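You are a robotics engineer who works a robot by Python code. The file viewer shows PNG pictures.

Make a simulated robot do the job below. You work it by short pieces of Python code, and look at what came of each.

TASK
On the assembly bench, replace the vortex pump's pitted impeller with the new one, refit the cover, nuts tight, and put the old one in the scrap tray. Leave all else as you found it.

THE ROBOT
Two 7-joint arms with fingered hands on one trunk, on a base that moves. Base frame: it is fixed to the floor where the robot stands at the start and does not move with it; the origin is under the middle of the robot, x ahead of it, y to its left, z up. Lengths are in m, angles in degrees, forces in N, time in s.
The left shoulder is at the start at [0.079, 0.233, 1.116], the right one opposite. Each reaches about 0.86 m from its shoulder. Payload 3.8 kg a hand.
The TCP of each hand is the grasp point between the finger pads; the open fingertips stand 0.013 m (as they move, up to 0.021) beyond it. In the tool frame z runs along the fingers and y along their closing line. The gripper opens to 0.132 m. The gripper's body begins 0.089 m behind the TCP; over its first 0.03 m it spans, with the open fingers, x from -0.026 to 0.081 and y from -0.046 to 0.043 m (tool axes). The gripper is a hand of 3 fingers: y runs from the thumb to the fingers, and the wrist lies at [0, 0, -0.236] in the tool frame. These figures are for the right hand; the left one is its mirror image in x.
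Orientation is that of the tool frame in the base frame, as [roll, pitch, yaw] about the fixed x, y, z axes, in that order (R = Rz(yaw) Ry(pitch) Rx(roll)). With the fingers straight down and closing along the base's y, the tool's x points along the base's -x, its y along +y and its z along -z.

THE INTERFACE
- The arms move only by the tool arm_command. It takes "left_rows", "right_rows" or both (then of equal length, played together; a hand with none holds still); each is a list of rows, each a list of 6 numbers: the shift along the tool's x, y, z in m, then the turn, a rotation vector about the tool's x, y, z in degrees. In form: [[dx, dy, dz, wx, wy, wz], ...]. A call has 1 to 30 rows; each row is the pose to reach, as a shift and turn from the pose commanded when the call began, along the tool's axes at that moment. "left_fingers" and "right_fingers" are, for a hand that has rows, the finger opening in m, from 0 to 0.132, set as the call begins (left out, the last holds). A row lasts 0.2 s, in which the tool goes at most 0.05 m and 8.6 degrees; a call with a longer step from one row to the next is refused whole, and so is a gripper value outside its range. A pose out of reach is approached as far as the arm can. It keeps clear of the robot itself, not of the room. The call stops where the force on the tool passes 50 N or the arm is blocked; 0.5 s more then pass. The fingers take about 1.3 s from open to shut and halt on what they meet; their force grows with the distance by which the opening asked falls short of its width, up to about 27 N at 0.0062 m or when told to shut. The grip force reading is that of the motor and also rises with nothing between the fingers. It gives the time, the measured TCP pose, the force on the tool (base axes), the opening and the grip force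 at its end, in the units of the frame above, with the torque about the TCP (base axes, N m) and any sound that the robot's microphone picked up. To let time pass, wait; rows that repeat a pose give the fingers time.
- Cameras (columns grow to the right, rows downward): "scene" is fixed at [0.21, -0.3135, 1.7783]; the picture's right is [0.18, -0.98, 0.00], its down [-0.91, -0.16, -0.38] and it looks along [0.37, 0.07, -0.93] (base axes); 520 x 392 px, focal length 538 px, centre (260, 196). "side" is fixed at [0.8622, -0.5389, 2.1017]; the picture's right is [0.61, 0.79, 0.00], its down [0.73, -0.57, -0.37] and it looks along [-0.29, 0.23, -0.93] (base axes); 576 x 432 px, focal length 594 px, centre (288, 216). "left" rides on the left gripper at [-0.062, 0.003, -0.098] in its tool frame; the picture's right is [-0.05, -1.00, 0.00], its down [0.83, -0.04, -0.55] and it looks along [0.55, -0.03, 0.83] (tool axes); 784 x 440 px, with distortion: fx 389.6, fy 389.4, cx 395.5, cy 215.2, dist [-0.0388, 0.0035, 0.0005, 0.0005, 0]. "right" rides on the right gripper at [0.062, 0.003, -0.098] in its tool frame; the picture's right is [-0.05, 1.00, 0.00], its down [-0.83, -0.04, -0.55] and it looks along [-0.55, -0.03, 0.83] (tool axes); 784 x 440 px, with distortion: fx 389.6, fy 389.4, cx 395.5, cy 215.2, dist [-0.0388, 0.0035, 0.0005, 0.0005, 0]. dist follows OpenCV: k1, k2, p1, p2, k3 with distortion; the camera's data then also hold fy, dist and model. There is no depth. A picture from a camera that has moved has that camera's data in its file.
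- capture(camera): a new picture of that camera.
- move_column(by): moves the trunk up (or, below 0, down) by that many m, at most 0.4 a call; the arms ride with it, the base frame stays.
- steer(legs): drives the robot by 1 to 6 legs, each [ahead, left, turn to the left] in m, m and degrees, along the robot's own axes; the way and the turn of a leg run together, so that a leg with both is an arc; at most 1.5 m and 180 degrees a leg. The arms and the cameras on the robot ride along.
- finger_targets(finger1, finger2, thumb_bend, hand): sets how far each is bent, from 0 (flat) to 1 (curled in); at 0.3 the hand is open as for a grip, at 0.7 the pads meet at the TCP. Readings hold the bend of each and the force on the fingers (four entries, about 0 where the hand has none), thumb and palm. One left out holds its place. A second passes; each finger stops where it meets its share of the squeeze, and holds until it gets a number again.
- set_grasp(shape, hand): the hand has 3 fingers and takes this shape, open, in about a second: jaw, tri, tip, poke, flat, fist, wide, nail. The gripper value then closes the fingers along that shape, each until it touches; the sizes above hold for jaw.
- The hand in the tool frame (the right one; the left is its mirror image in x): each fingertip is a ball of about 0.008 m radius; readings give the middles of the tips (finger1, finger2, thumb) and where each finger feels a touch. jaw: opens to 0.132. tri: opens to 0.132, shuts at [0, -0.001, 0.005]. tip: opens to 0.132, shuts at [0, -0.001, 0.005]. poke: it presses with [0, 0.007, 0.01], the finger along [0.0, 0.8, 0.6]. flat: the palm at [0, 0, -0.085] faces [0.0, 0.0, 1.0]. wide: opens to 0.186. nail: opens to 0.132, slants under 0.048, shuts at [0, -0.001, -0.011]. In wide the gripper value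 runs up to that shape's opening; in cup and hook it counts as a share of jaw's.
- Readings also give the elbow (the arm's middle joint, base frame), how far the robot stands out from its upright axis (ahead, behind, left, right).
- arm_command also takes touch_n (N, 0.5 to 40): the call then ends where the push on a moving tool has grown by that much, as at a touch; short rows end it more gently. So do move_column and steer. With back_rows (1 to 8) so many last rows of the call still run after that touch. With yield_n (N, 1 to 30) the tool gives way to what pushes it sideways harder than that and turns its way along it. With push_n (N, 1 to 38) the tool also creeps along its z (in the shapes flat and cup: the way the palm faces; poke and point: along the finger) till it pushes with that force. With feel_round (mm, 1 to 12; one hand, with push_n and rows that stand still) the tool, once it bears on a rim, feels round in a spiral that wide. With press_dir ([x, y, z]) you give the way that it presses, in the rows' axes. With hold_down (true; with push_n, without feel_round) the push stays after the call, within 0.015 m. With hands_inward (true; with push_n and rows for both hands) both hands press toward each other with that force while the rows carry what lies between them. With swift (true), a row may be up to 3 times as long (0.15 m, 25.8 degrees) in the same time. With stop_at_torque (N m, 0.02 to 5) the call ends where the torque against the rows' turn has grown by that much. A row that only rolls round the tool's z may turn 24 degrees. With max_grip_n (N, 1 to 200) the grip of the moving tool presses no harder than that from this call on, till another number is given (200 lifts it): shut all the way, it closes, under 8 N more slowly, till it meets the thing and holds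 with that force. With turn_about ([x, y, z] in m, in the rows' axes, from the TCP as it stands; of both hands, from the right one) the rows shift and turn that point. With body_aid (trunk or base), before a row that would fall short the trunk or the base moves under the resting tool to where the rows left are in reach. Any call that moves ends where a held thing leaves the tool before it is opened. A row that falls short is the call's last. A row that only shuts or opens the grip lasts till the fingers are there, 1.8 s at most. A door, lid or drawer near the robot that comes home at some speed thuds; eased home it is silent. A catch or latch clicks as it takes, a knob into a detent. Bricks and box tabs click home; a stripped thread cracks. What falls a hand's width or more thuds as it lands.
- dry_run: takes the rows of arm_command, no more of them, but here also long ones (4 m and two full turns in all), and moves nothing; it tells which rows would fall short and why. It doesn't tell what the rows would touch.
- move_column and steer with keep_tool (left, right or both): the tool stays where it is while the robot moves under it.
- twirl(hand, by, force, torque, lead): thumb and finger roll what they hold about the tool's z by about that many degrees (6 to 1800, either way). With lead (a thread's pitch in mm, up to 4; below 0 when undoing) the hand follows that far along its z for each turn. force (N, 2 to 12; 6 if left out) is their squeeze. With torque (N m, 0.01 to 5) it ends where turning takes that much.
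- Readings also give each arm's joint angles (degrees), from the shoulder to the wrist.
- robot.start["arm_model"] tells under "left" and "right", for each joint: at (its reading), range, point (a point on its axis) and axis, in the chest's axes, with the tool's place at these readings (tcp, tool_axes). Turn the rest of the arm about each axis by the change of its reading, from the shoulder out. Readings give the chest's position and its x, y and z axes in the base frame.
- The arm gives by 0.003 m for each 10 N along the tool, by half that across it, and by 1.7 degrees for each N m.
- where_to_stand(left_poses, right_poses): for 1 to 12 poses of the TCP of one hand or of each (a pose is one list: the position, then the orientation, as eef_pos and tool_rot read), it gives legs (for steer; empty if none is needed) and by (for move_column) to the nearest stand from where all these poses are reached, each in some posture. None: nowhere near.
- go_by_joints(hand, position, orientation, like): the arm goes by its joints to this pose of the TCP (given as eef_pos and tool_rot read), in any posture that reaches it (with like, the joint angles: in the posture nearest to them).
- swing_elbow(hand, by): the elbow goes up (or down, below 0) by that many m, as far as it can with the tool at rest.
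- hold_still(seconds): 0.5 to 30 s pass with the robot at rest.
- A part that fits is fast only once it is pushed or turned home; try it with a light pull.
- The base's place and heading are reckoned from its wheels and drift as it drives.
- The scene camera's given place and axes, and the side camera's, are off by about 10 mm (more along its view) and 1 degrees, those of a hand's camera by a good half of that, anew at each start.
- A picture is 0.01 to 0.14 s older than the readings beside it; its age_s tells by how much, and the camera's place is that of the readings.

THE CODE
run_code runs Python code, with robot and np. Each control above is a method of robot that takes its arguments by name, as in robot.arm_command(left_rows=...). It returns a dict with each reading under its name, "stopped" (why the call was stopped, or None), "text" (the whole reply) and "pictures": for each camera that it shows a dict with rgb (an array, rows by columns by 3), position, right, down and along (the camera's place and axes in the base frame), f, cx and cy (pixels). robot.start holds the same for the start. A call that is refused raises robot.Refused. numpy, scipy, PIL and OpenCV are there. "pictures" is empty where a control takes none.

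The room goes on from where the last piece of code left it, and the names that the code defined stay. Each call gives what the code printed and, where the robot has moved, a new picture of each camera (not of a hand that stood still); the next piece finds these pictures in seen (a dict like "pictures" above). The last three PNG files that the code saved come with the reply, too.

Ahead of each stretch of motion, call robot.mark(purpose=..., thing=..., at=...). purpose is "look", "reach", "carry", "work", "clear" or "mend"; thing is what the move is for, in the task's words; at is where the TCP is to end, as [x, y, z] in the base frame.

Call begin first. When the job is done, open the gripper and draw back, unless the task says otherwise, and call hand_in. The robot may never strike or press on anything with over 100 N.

Request:
begin()

```text
The code runs in /workdir/runs/start0.
time: 0.0
left_eef_pos: [0.3684, -0.0512, 1.0857]
left_tool_rot: [-180.0, 0.0, -180.0]
left_wrist_force: [0.1, 0.1, -0.8]
left_ft_torque: [0.01, 0.0, 0.01]
left_grip_width: 0.1317
left_grasp_force: 0.1
left_shape: jaw
left_bend: [0.3, 0.3, 0.3]
left_finger forces: [0.1, 0.0, 0.0, 0.1, 0.2, 0.1]
left_fingertips: [[-0.0123, 0.0742, 0.0052], [0.0121, 0.0738, 0.0056], [-0.0004, -0.0754, 0.0035]]
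left_joint angles: [131.6, 34.5, -60.8, 97.3, -66.8, 104.5, 7.7]
left_elbow: [0.3808, 0.2358, 1.2375]
right_eef_pos: [0.2826, -0.337, 1.1453]
right_tool_rot: [179.9, 0.1, 180.0]
right_wrist_force: [0.0, 0.2, 0.0]
right_ft_torque: [-0.01, 0.0, 0.0]
right_grip_width: 0.132
right_grasp_force: 0.1
right_shape: jaw
right_bend: [0.3, 0.3, 0.3]
right_finger forces: [0.0, 0.0, 0.0, 0.1, 0.0, 0.0]
right_fingertips: [[0.0115, 0.0742, 0.0053], [-0.0121, 0.0735, 0.005], [0.0006, -0.0747, 0.0035]]
right_joint angles: [54.1, 115.0, 16.7, 118.1, -43.7, 114.8, 141.8]
right_elbow: [0.104, -0.5294, 1.2356]
trunk travel left (down, up): [-0.4, 0.082]
robot x, y, heading: [-0.0031, -0.0005, 0.2]
stands out: [0.455, 0.28, 0.31, 0.604]
chest position: [0.0321, -0.0, 1.1012]
chest axes: [[0.9148, 0.0, -0.4039], [0.0, 1.0, 0.0], [0.4039, 0.0, 0.9148]]
at 0 s; pictures: scene, right, left, side
```

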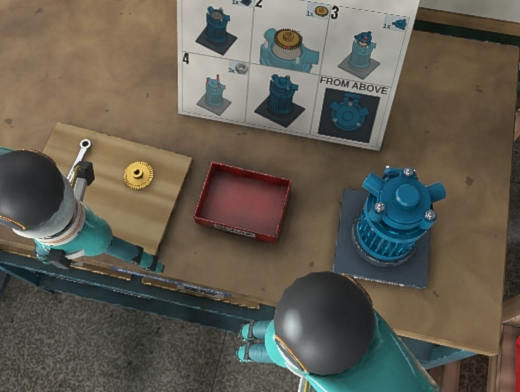

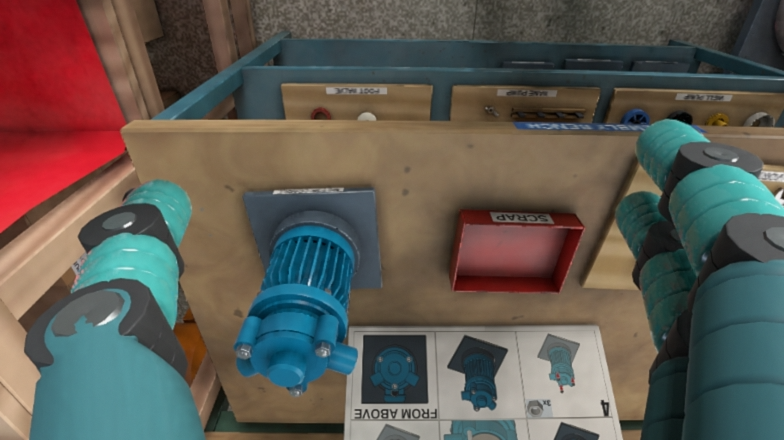

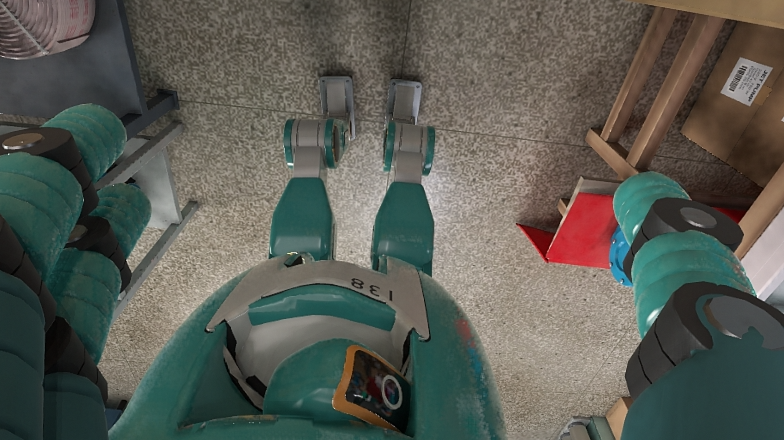

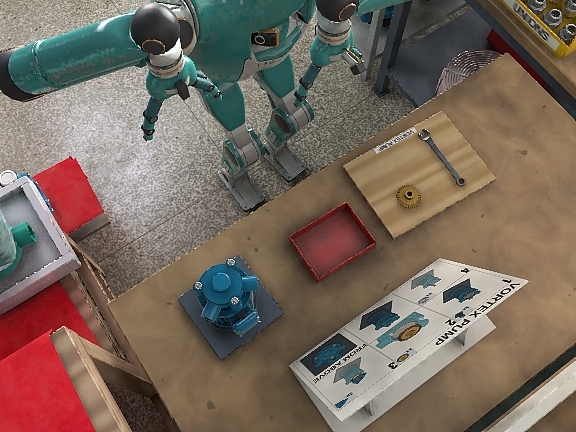

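```python
from PIL import Image
import cv2, json
print(robot.start.keys())
for k,v in robot.start['pictures'].items():
    print(k,{a:(b if a!='rgb' else b.shape) for a,b in v.items()})
print(json.dumps(robot.start['arm_model'],default=str))
P0=robot.start['pictures']
def crop(p,box,s,name):
    im=Image.fromarray(p['rgb'] if isinstance(p,dict) else p).crop(box)
    im=im.resize((int(im.width*s),int(im.height*s)),Image.LANCZOS); im.save(name); return im
crop(P0['scene'],(170,0,430,160),5,'a.png')
crop(P0['scene'],(320,150,470,300),7,'b.png')
crop(P0['right'],(220,170,640,440),3.5,'c.png')
```

```text
dict_keys(['stopped', 'text', 'time', 'left_eef_pos', 'left_tool_rot', 'left_wrist_force', 'left_ft_torque', 'left_grip_width', 'left_grasp_force', 'left_shape', 'left_bend', 'left_finger forces', 'left_fingertips', 'left_joint angles', 'left_elbow', 'right_eef_pos', 'right_tool_rot', 'right_wrist_force', 'right_ft_torque', 'right_grip_width', 'right_grasp_force', 'right_shape', 'right_bend', 'right_finger forces', 'right_fingertips', 'right_joint angles', 'right_elbow', 'trunk travel left (down, up)', 'robot x, y, heading', 'stands out', 'chest position', 'chest axes', 'pictures', 'arm_model'])
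scene {'position': array([ 0.21  , -0.3135,  1.7783]), 'right': array([ 0.1759, -0.9844,  0.    ]), 'down': array([-0.9124, -0.163 , -0.3754]), 'along': array([ 0.3695,  0.066 , -0.9269]), 'f': 538.5, 'cx': 260.0, 'cy': 196.0, 'age_s': 0.068, 'rgb': (392, 520, 3)}
right {'position': array([ 0.2224, -0.3326,  1.2415]), 'right': array([ 5.090e-02,  9.987e-01, -8.000e-04]), 'down': array([ 0.8296, -0.0419,  0.5566]), 'along': array([ 0.556 , -0.0289, -0.8308]), 'f': 389.6, 'cx': 395.5, 'cy': 215.2, 'fy': 389.4, 'dist': array([-0.0388,  0.0035,  0.0005,  0.0005,  0.    ]), 'model': 'radial', 'age_s': 0.048, 'rgb': (440, 784, 3)}
left {'position': array([ 0.4332, -0.0469,  1.1829]), 'right': array([ 0.0524, -0.9986, -0.001 ]), 'down': array([-0.8311, -0.0442,  0.5543]), 'along': array([-0.5537, -0.0282, -0.8323]), 'f': 389.6, 'cx': 395.5, 'cy': 215.2, 'fy': 389.4, 'dist': array([-0.0388,  0.0035,  0.0005,  0.0005,  0.    ]), 'model': 'radial', 'age_s': 0.046, 'rgb': (440, 784, 3)}
side {'position': array([ 0.8622, -0.5389,  2.1017]), 'right': array([0.6132, 0.79  , 0.    ]), 'down': array([ 0.7332, -0.5691, -0.3722]), 'along': array([-0.294 ,  0.2282, -0.9281]), 'f': 593.5, 'cx': 288.0, 'cy': 216.0, 'age_s': 0.07, 'rgb': (432, 576, 3)}
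{"left": {"at": [131.63, 34.5, -60.8, 97.3, -66.84, 104.49, 7.7], "range": [[-66.0, 170.0], [-23.0, 147.0], [-147.0, 147.0], [2.0, 144.0], [-164.0, 164.0], [-115.0, 115.0], [-172.0, 172.0]], "point": [[0.02, 0.1739, 0.0], [0.0352, 0.2329, 0.0324], [0.1043, 0.2422, 0.0995], [0.2615, 0.2358, 0.264], [0.261, 0.1437, 0.3022], [0.2165, -0.0505, 0.3379], [0.2388, -0.0505, 0.2877]], "axis": [[0.0, -0.9553, -0.2955], [-0.6643, -0.2209, 0.714], [-0.7136, -0.0968, -0.6939], [0.6884, -0.2807, -0.6688], [0.2197, 0.9595, -0.1766], [0.9063, -0.1337, 0.4009], [-0.4045, 0.0002, 0.9145]], "slides": [false, false, false, false, false, false, false], "tcp": [0.3122, -0.0505, 0.1218], "tool_axes": [[-0.9145, -0.0004, -0.4045], [-0.0003, 1.0, -0.0003], [0.4045, -0.0002, -0.9145]]}, "right": {"at": [54.08, 114.99, 16.74, 118.06, -43.68, 114.84, 141.79], "range": [[-66.0, 170.0], [-23.0, 147.0], [-147.0, 147.0], [2.0, 144.0], [-164.0, 164.0], [-115.0, 115.0], [-172.0, 172.0]], "point": [[0.02, -0.1739, 0.0], [0.0365, -0.2404, 0.0081], [0.0259, -0.3297, 0.0437], [0.0109, -0.5286, 0.1533], [0.0453, -0.4804, 0.2335], [0.1148, -0.3361, 0.3572], [0.1371, -0.3361, 0.3069]], "axis": [[0.0, -0.9553, 0.2955], [-0.5866, -0.2393, -0.7737], [-0.1099, -0.923, 0.3688], [-0.9374, 0.2197, 0.2704], [0.3434, 0.7131, 0.6112], [-0.7183, 0.6187, -0.3182], [0.4048, -0.0002, -0.9144]], "slides": [false, false, false, false, false, false, false], "tcp": [0.2105, -0.3362, 0.1411], "tool_axes": [[-0.9144, 0.0001, -0.4048], [0.0002, 1.0, -0.0002], [0.4048, -0.0002, -0.9144]]}}
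at 0 s; pictures: a.png, b.png, c.png
```

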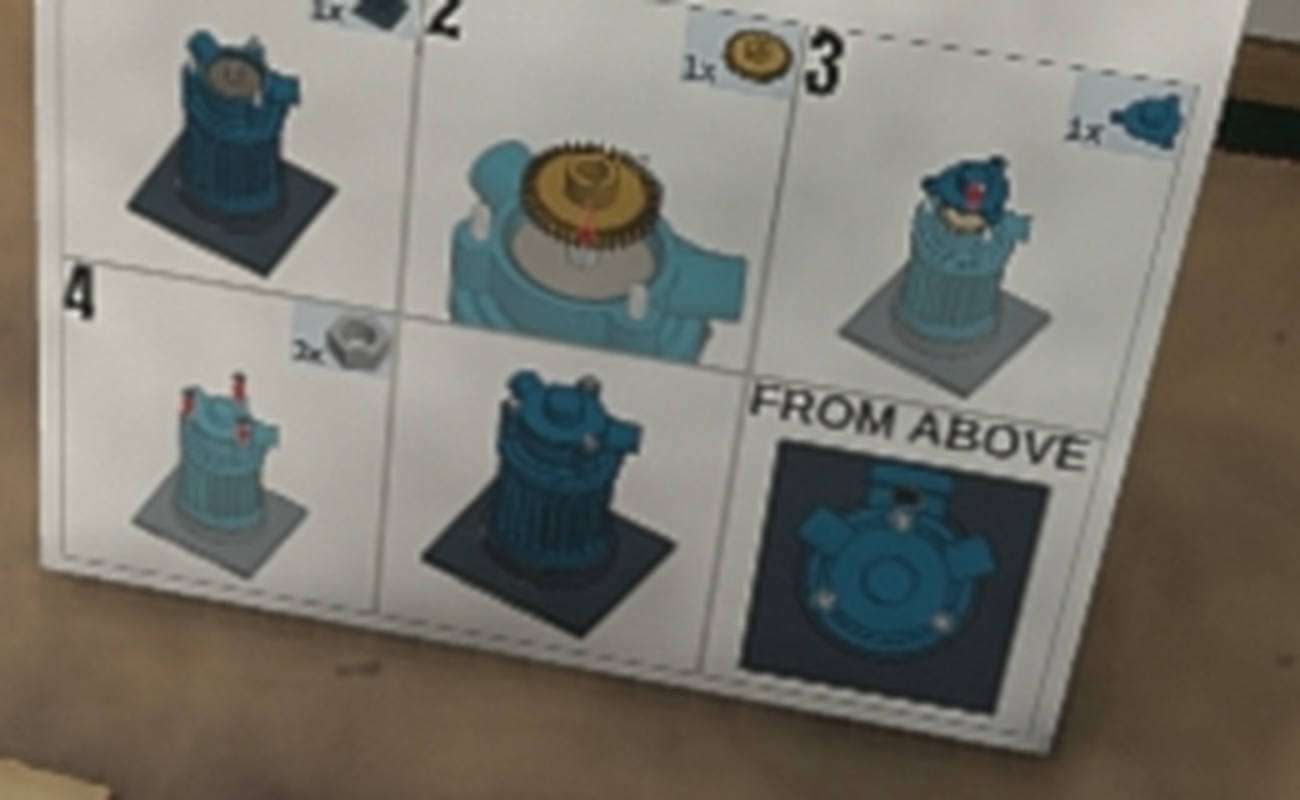

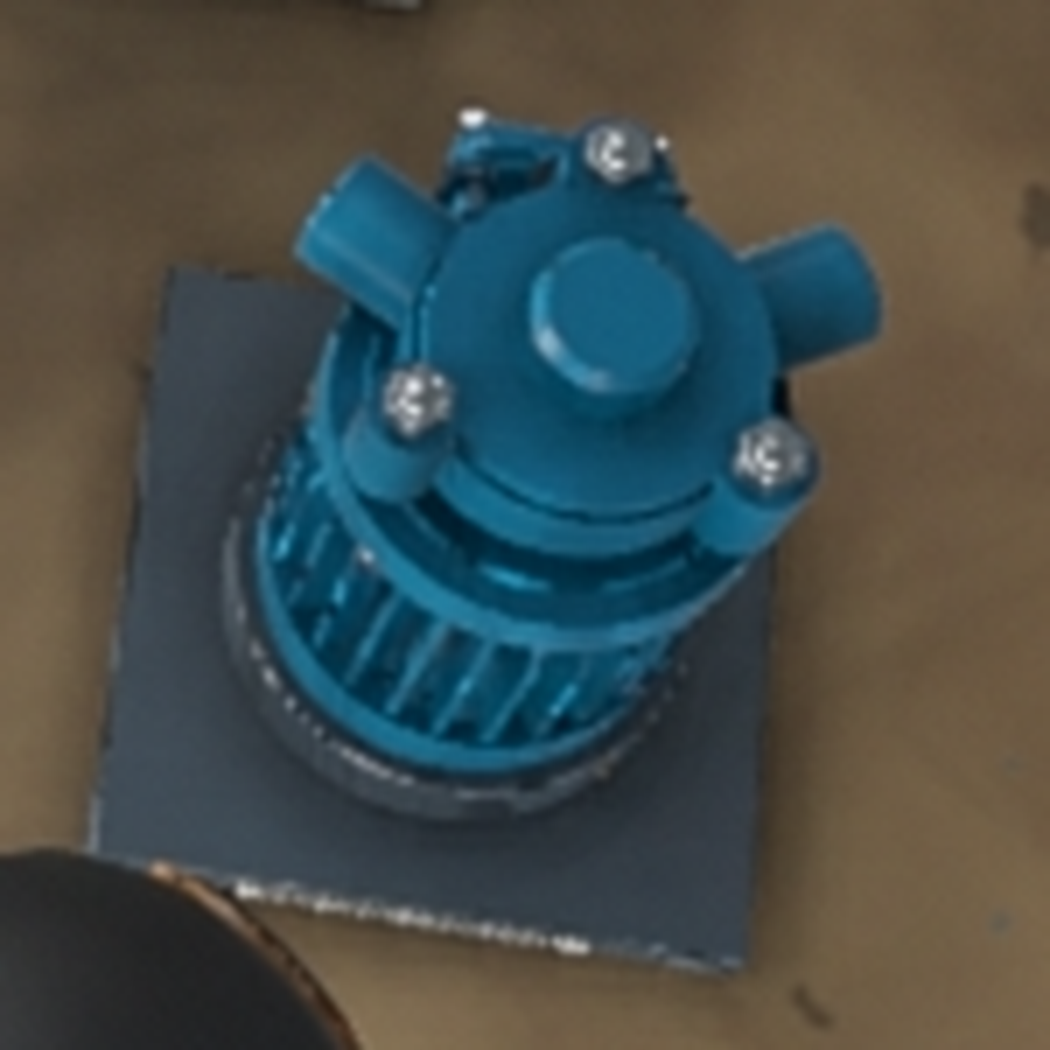

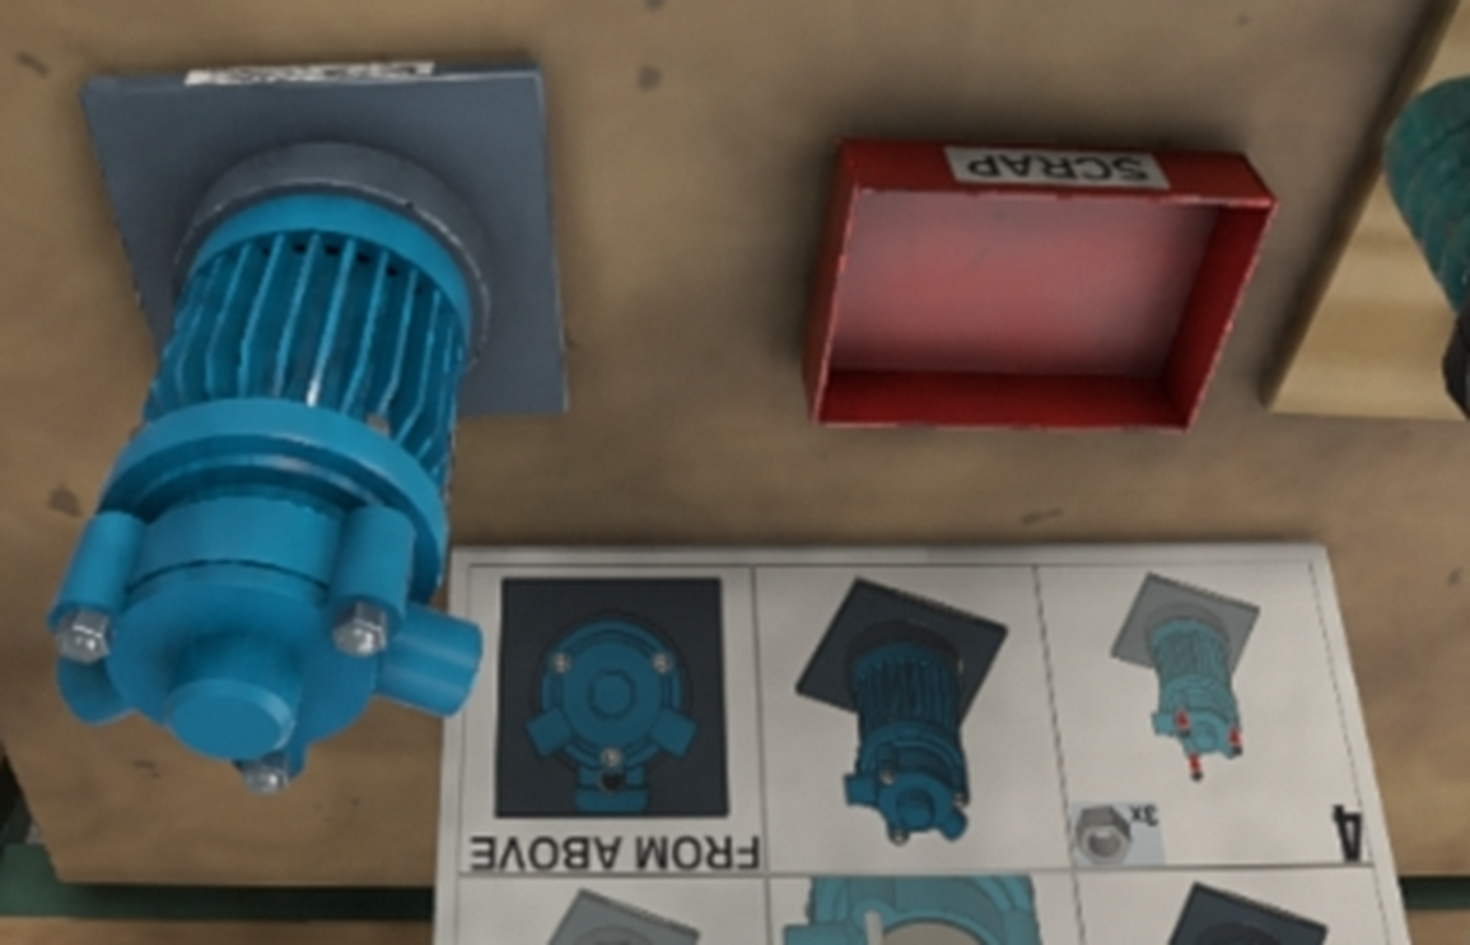

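```python
crop(P0['side'],(170,240,300,370),8,'a.png')
crop(P0['side'],(335,100,505,250),7,'b.png')
crop(P0['scene'],(40,115,200,260),7,'c.png')
```

```text
at 0 s; pictures: a.png, b.png, c.png
```

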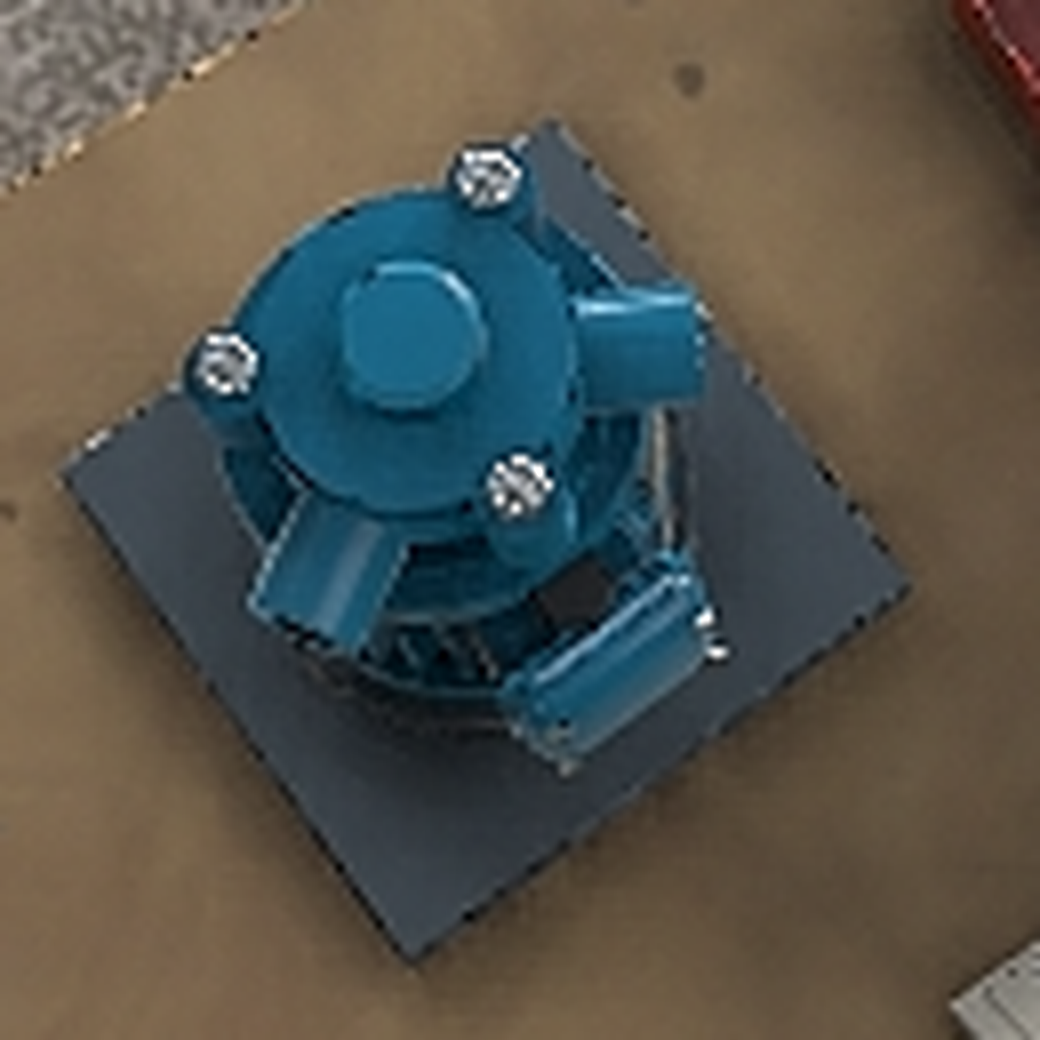

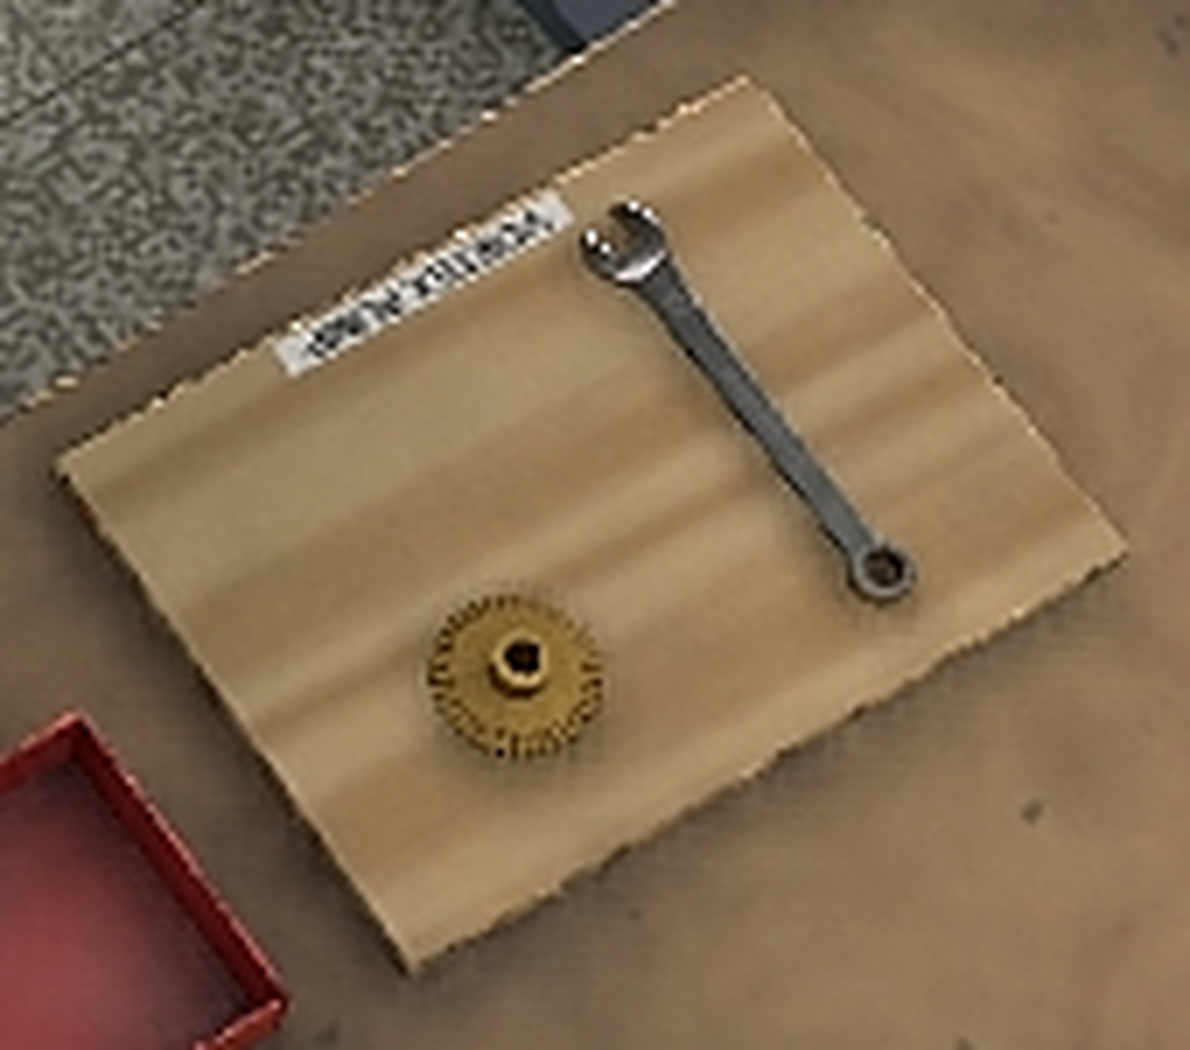

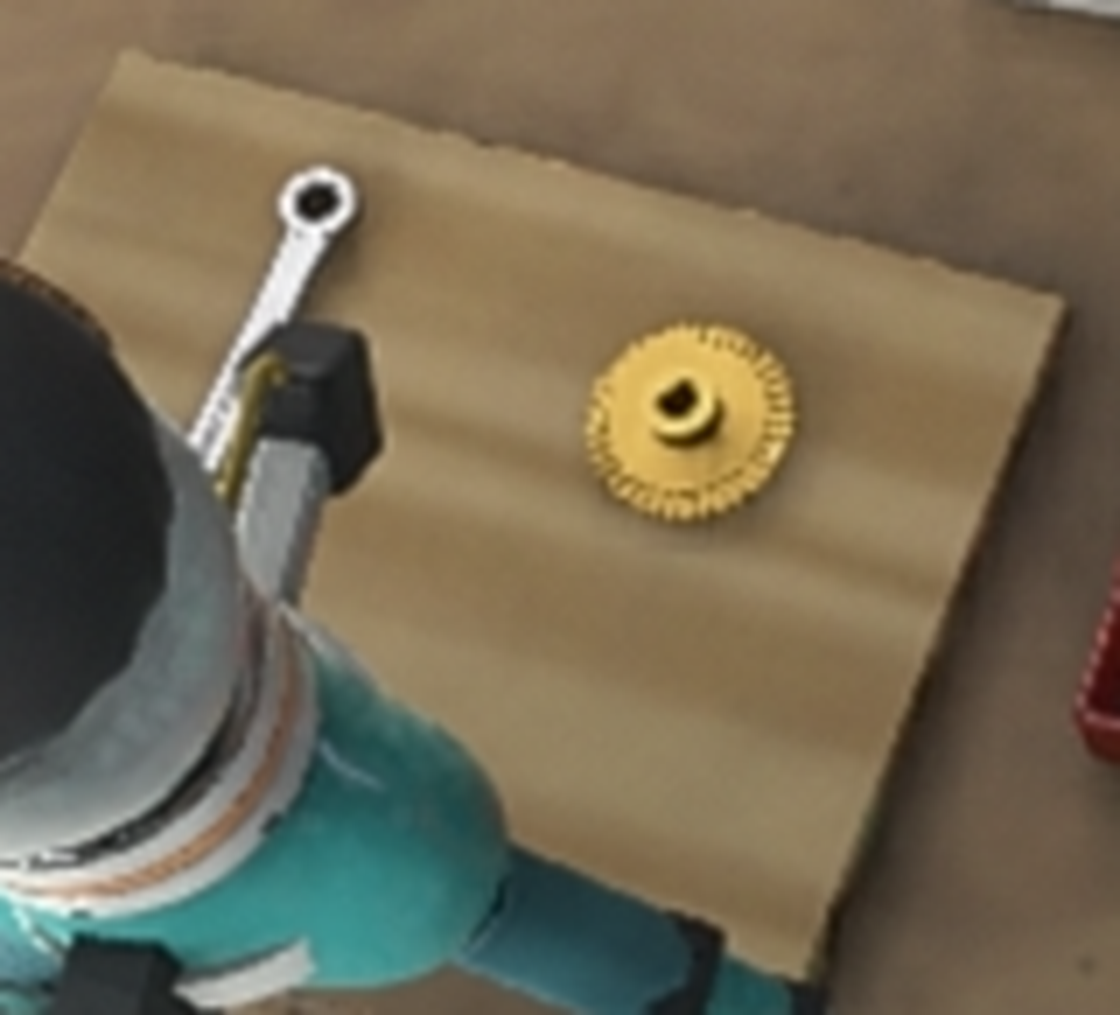

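```python
im=Image.fromarray(P0['side']['rgb']).crop((280,240,540,432)).resize((1300,960),Image.LANCZOS).rotate(150,expand=True,resample=Image.BICUBIC); im.save('a.png')
crop(P0['right'],(260,40,784,150),3,'b.png')
crop(P0['right'],(220,290,370,410),9,'c.png')
```

```text
at 0 s; pictures: a.png, b.png, c.png
```

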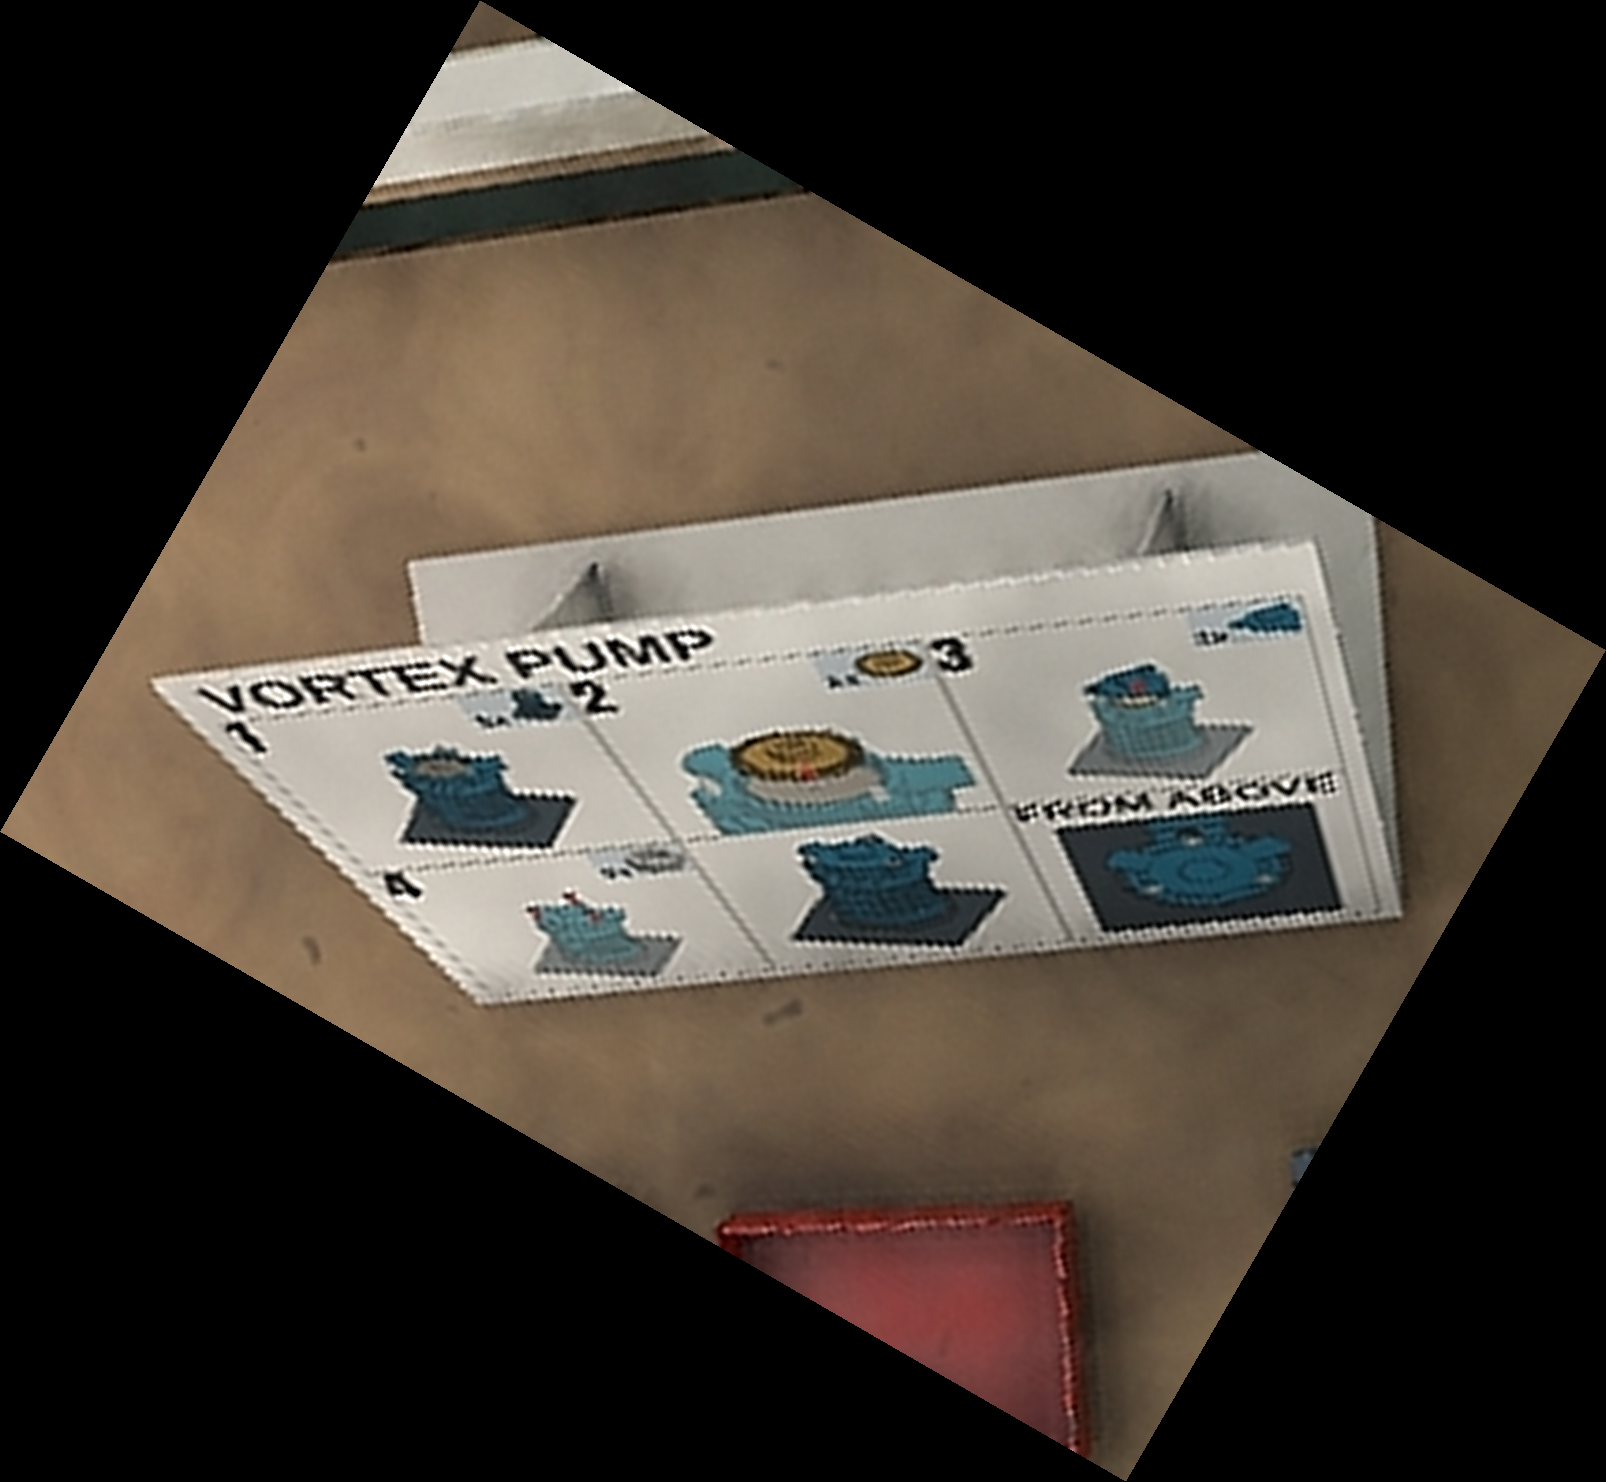

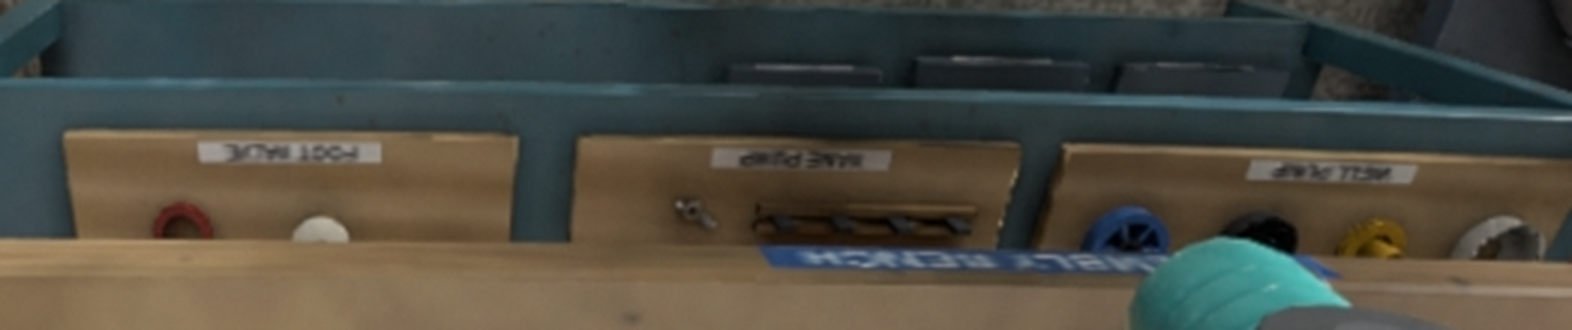

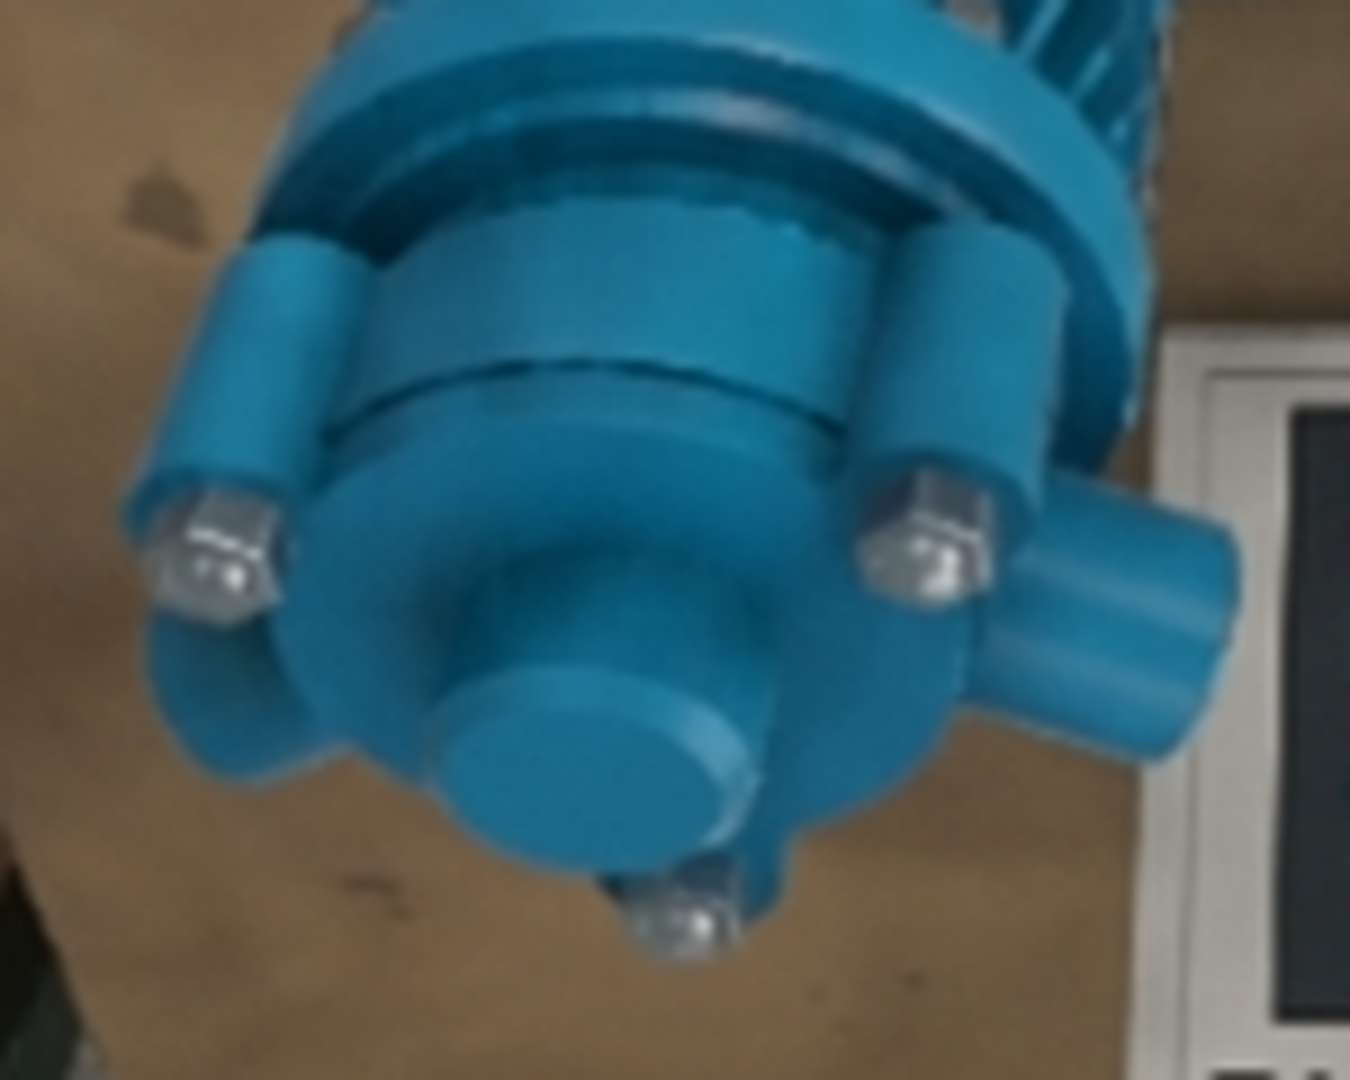

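```python
from scipy.spatial.transform import Rotation as Rot
from scipy.optimize import least_squares
np.set_printoptions(precision=4,suppress=True,linewidth=150)
def Kd(p):
    K=np.array([[p['f'],0,p['cx']],[0,p.get('fy',p['f']),p['cy']],[0,0,1.]])
    return K,np.array(p.get('dist',np.zeros(5)),float)
def Rc(p):
    M=np.array([p['right'],p['down'],p['along']],float).T
    u,s,vt=np.linalg.svd(M); return u@vt
def ray(p,uv):
    K,d=Kd(p); n=cv2.undistortPoints(np.array([[uv]],float),K,d)[0,0]
    v=Rc(p)@np.array([n[0],n[1],1.]); return np.array(p['position'],float),v/np.linalg.norm(v)
def proj(p,X):
    K,d=Kd(p); X=np.atleast_2d(X); Xc=(X-p['position'])@Rc(p)
    return cv2.projectPoints(Xc.reshape(-1,1,3),np.zeros(3),np.zeros(3),K,d)[0].reshape(-1,2)
def tri(obs):
    A=np.zeros((3,3));b=np.zeros(3);rs=[ray(p,uv) for p,uv in obs]
    for o,v in rs:
        M=np.eye(3)-np.outer(v,v);A+=M;b+=M@o
    X=np.linalg.solve(A,b)
    return X,[round(float(np.linalg.norm(np.cross(X-o,v))),4) for o,v in rs]
def onz(p,uv,z):
    o,v=ray(p,uv); return o+v*(z-o[2])/v[2]
sc=lambda x,y:(320+x/7,150+y/7)
sd=lambda x,y:(170+x/8,240+y/8)
rr=lambda x,y:(220+x/9,290+y/9)
r2=lambda x,y:(220+x/3.5,170+y/3.5)
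sc2=lambda x,y:(40+x/7,115+y/7)
sd2=lambda x,y:(335+x/7,100+y/7)
OBS={
'A':dict(scene=sc(617,152),side=sd(520,485),right=rr(685,925)),
'B':dict(scene=sc(418,400),side=sd(488,178),right=rr(925,560)),
'C':dict(scene=sc(770,455),side=sd(226,363),right=rr(210,570)),
'boss':dict(scene=sc(617,312),side=sd(412,333),right=rr(590,775)),
'pl_nl':dict(scene=sc(92,850),side=sd(553,120),right=r2(542,75)),
'pl_nr':dict(scene=sc(745,962),side=sd(60,472),right=r2(82,88)),
'pl_fl':dict(scene=sc(172,266),side=sd(910,585),right=r2(567,410)),
'imp':dict(scene=sc2(680,402),side=sd2(521,658)),
'ring':dict(scene=sc2(318,200),side=sd2(884,570)),
'bd_fr':dict(scene=sc2(1064,298),side=sd2(410,970),right=r2(1270,410)),
'bd_fl':dict(scene=sc2(124,48),side=sd2(1128,547)),
'tr_nl':dict(scene=(193.5,217),side=sd2(77,714),right=r2(1275,202)),
'tr_fl':dict(scene=(212,162.5),side=sd2(287,1003),right=r2(1190,430)),
'tr_fr':dict(scene=(291.5,178.5),side=(319,281),right=r2(815,424)),
'tr_nr':dict(scene=(277.5,237),side=(289,236.5),right=r2(855,187)),
}
for k,o in OBS.items():
    print(k,*tri([(P0[c],uv) for c,uv in o.items()]))
```

```text
A [ 0.5924 -0.4624  1.0162] [0.0161, 0.0082, 0.0087]
B [ 0.5266 -0.4244  1.0159] [0.0163, 0.008, 0.0089]
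C [ 0.5265 -0.5     1.0159] [0.0161, 0.0083, 0.0087]
boss [ 0.5498 -0.4624  1.0254] [0.0169, 0.0087, 0.0089]
pl_nl [ 0.4652 -0.3809  0.8316] [0.0201, 0.0098, 0.0112]
pl_nr [ 0.4648 -0.5471  0.8277] [0.0209, 0.0102, 0.0115]
pl_fl [ 0.6312 -0.3827  0.8275] [0.0197, 0.0105, 0.0102]
imp [0.5924 0.007  0.8488] [0.016, 0.016]
ring [0.6409 0.1297 0.8348] [0.0168, 0.0168]
bd_fr [ 0.6472 -0.0817  0.8254] [0.0176, 0.0125, 0.0068]
bd_fl [0.684  0.2058 0.824 ] [0.0175, 0.0175]
tr_nl [ 0.5178 -0.118   0.8514] [0.0168, 0.0124, 0.0063]
tr_fl [ 0.6346 -0.1266  0.8465] [0.0176, 0.0114, 0.0076]
tr_fr [ 0.6253 -0.2808  0.8464] [0.0188, 0.0102, 0.0098]
tr_nr [ 0.5044 -0.272   0.8532] [0.0206, 0.0118, 0.0105]
at 0 s; pictures: none, as the robot has not moved
```

```python
def RT(rpy): return Rot.from_euler('xyz',rpy,degrees=True).as_matrix()
S0=robot.start
def tipsW(r,h): return np.array(r[h+'_eef_pos'])+np.array(r[h+'_fingertips'])@RT(r[h+'_tool_rot']).T
from PIL import ImageDraw
def cropm(p,box,s,name,pts=(),grid=0):
    im=Image.fromarray(p['rgb']).crop(box); im=im.resize((int(im.width*s),int(im.height*s)),Image.BICUBIC)
    d=ImageDraw.Draw(im)
    for uv in pts:
        x=(uv[0]-box[0])*s;y=(uv[1]-box[1])*s
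        d.line([x-6,y,x+6,y],fill=(255,0,0));d.line([x,y-6,x,y+6],fill=(255,0,0))
    if name: im.save(name)
    return im
T=np.vstack([tipsW(S0,'left'),tipsW(S0,'right')])
cropm(P0['side'],(120,0,380,160),6,'a.png',proj(P0['side'],T))
cropm(P0['scene'],(0,200,300,392),5,'b.png',proj(P0['scene'],T))
cropm(P0['right'],(0,0,784,440),2,'c.png',proj(P0['right'],T))
print(proj(P0['side'],T),proj(P0['scene'],T),proj(P0['right'],T))
for uv in [(75,160),(110,220),(60,300),(100,300)]:
    print(uv,[onz(P0['side'],uv,z) for z in (0.1,0.4,0.8)])
print(onz(P0['side'],(105,302),0.82),onz(P0['side'],(507,54),0.82))
```

```text
[[360.45    73.3175]
 [352.6081  65.7011]
 [299.5982 107.3802]
 [212.1538  93.7465]
 [219.0148 102.2362]
 [149.0955 139.561 ]] [[ 38.4143 233.7568]
 [ 32.8564 250.9427]
 [142.6633 260.6128]
 [225.8351 349.0912]
 [230.4564 328.5062]
 [356.4782 363.0407]] [[1010.2574  261.0986]
 [1044.0308  227.2588]
 [ 781.1865  259.0478]
 [ 648.8911  148.9024]
 [ 624.7415  217.9331]
 [ 149.8029  206.1897]]
(75, 160) [array([-0.4451, -0.5425,  0.1   ]), array([-0.2492, -0.5419,  0.4   ]), array([ 0.012 , -0.5412,  0.8   ])]
(110, 220) [array([-0.1551, -0.5659,  0.1   ]), array([-0.0026, -0.5618,  0.4   ]), array([ 0.2007, -0.5564,  0.8   ])]
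(60, 300) [array([-0.0068, -0.8569,  0.1   ]), array([ 0.1235, -0.8092,  0.4   ]), array([ 0.2971, -0.7457,  0.8   ])]
(100, 300) [array([ 0.0776, -0.7482,  0.1   ]), array([ 0.1952, -0.7168,  0.4   ]), array([ 0.3519, -0.675 ,  0.8   ])]
[ 0.3704 -0.6666  0.82  ] [0.4468 0.5079 0.82  ]
at 0 s; pictures: a.png, b.png, c.png
```

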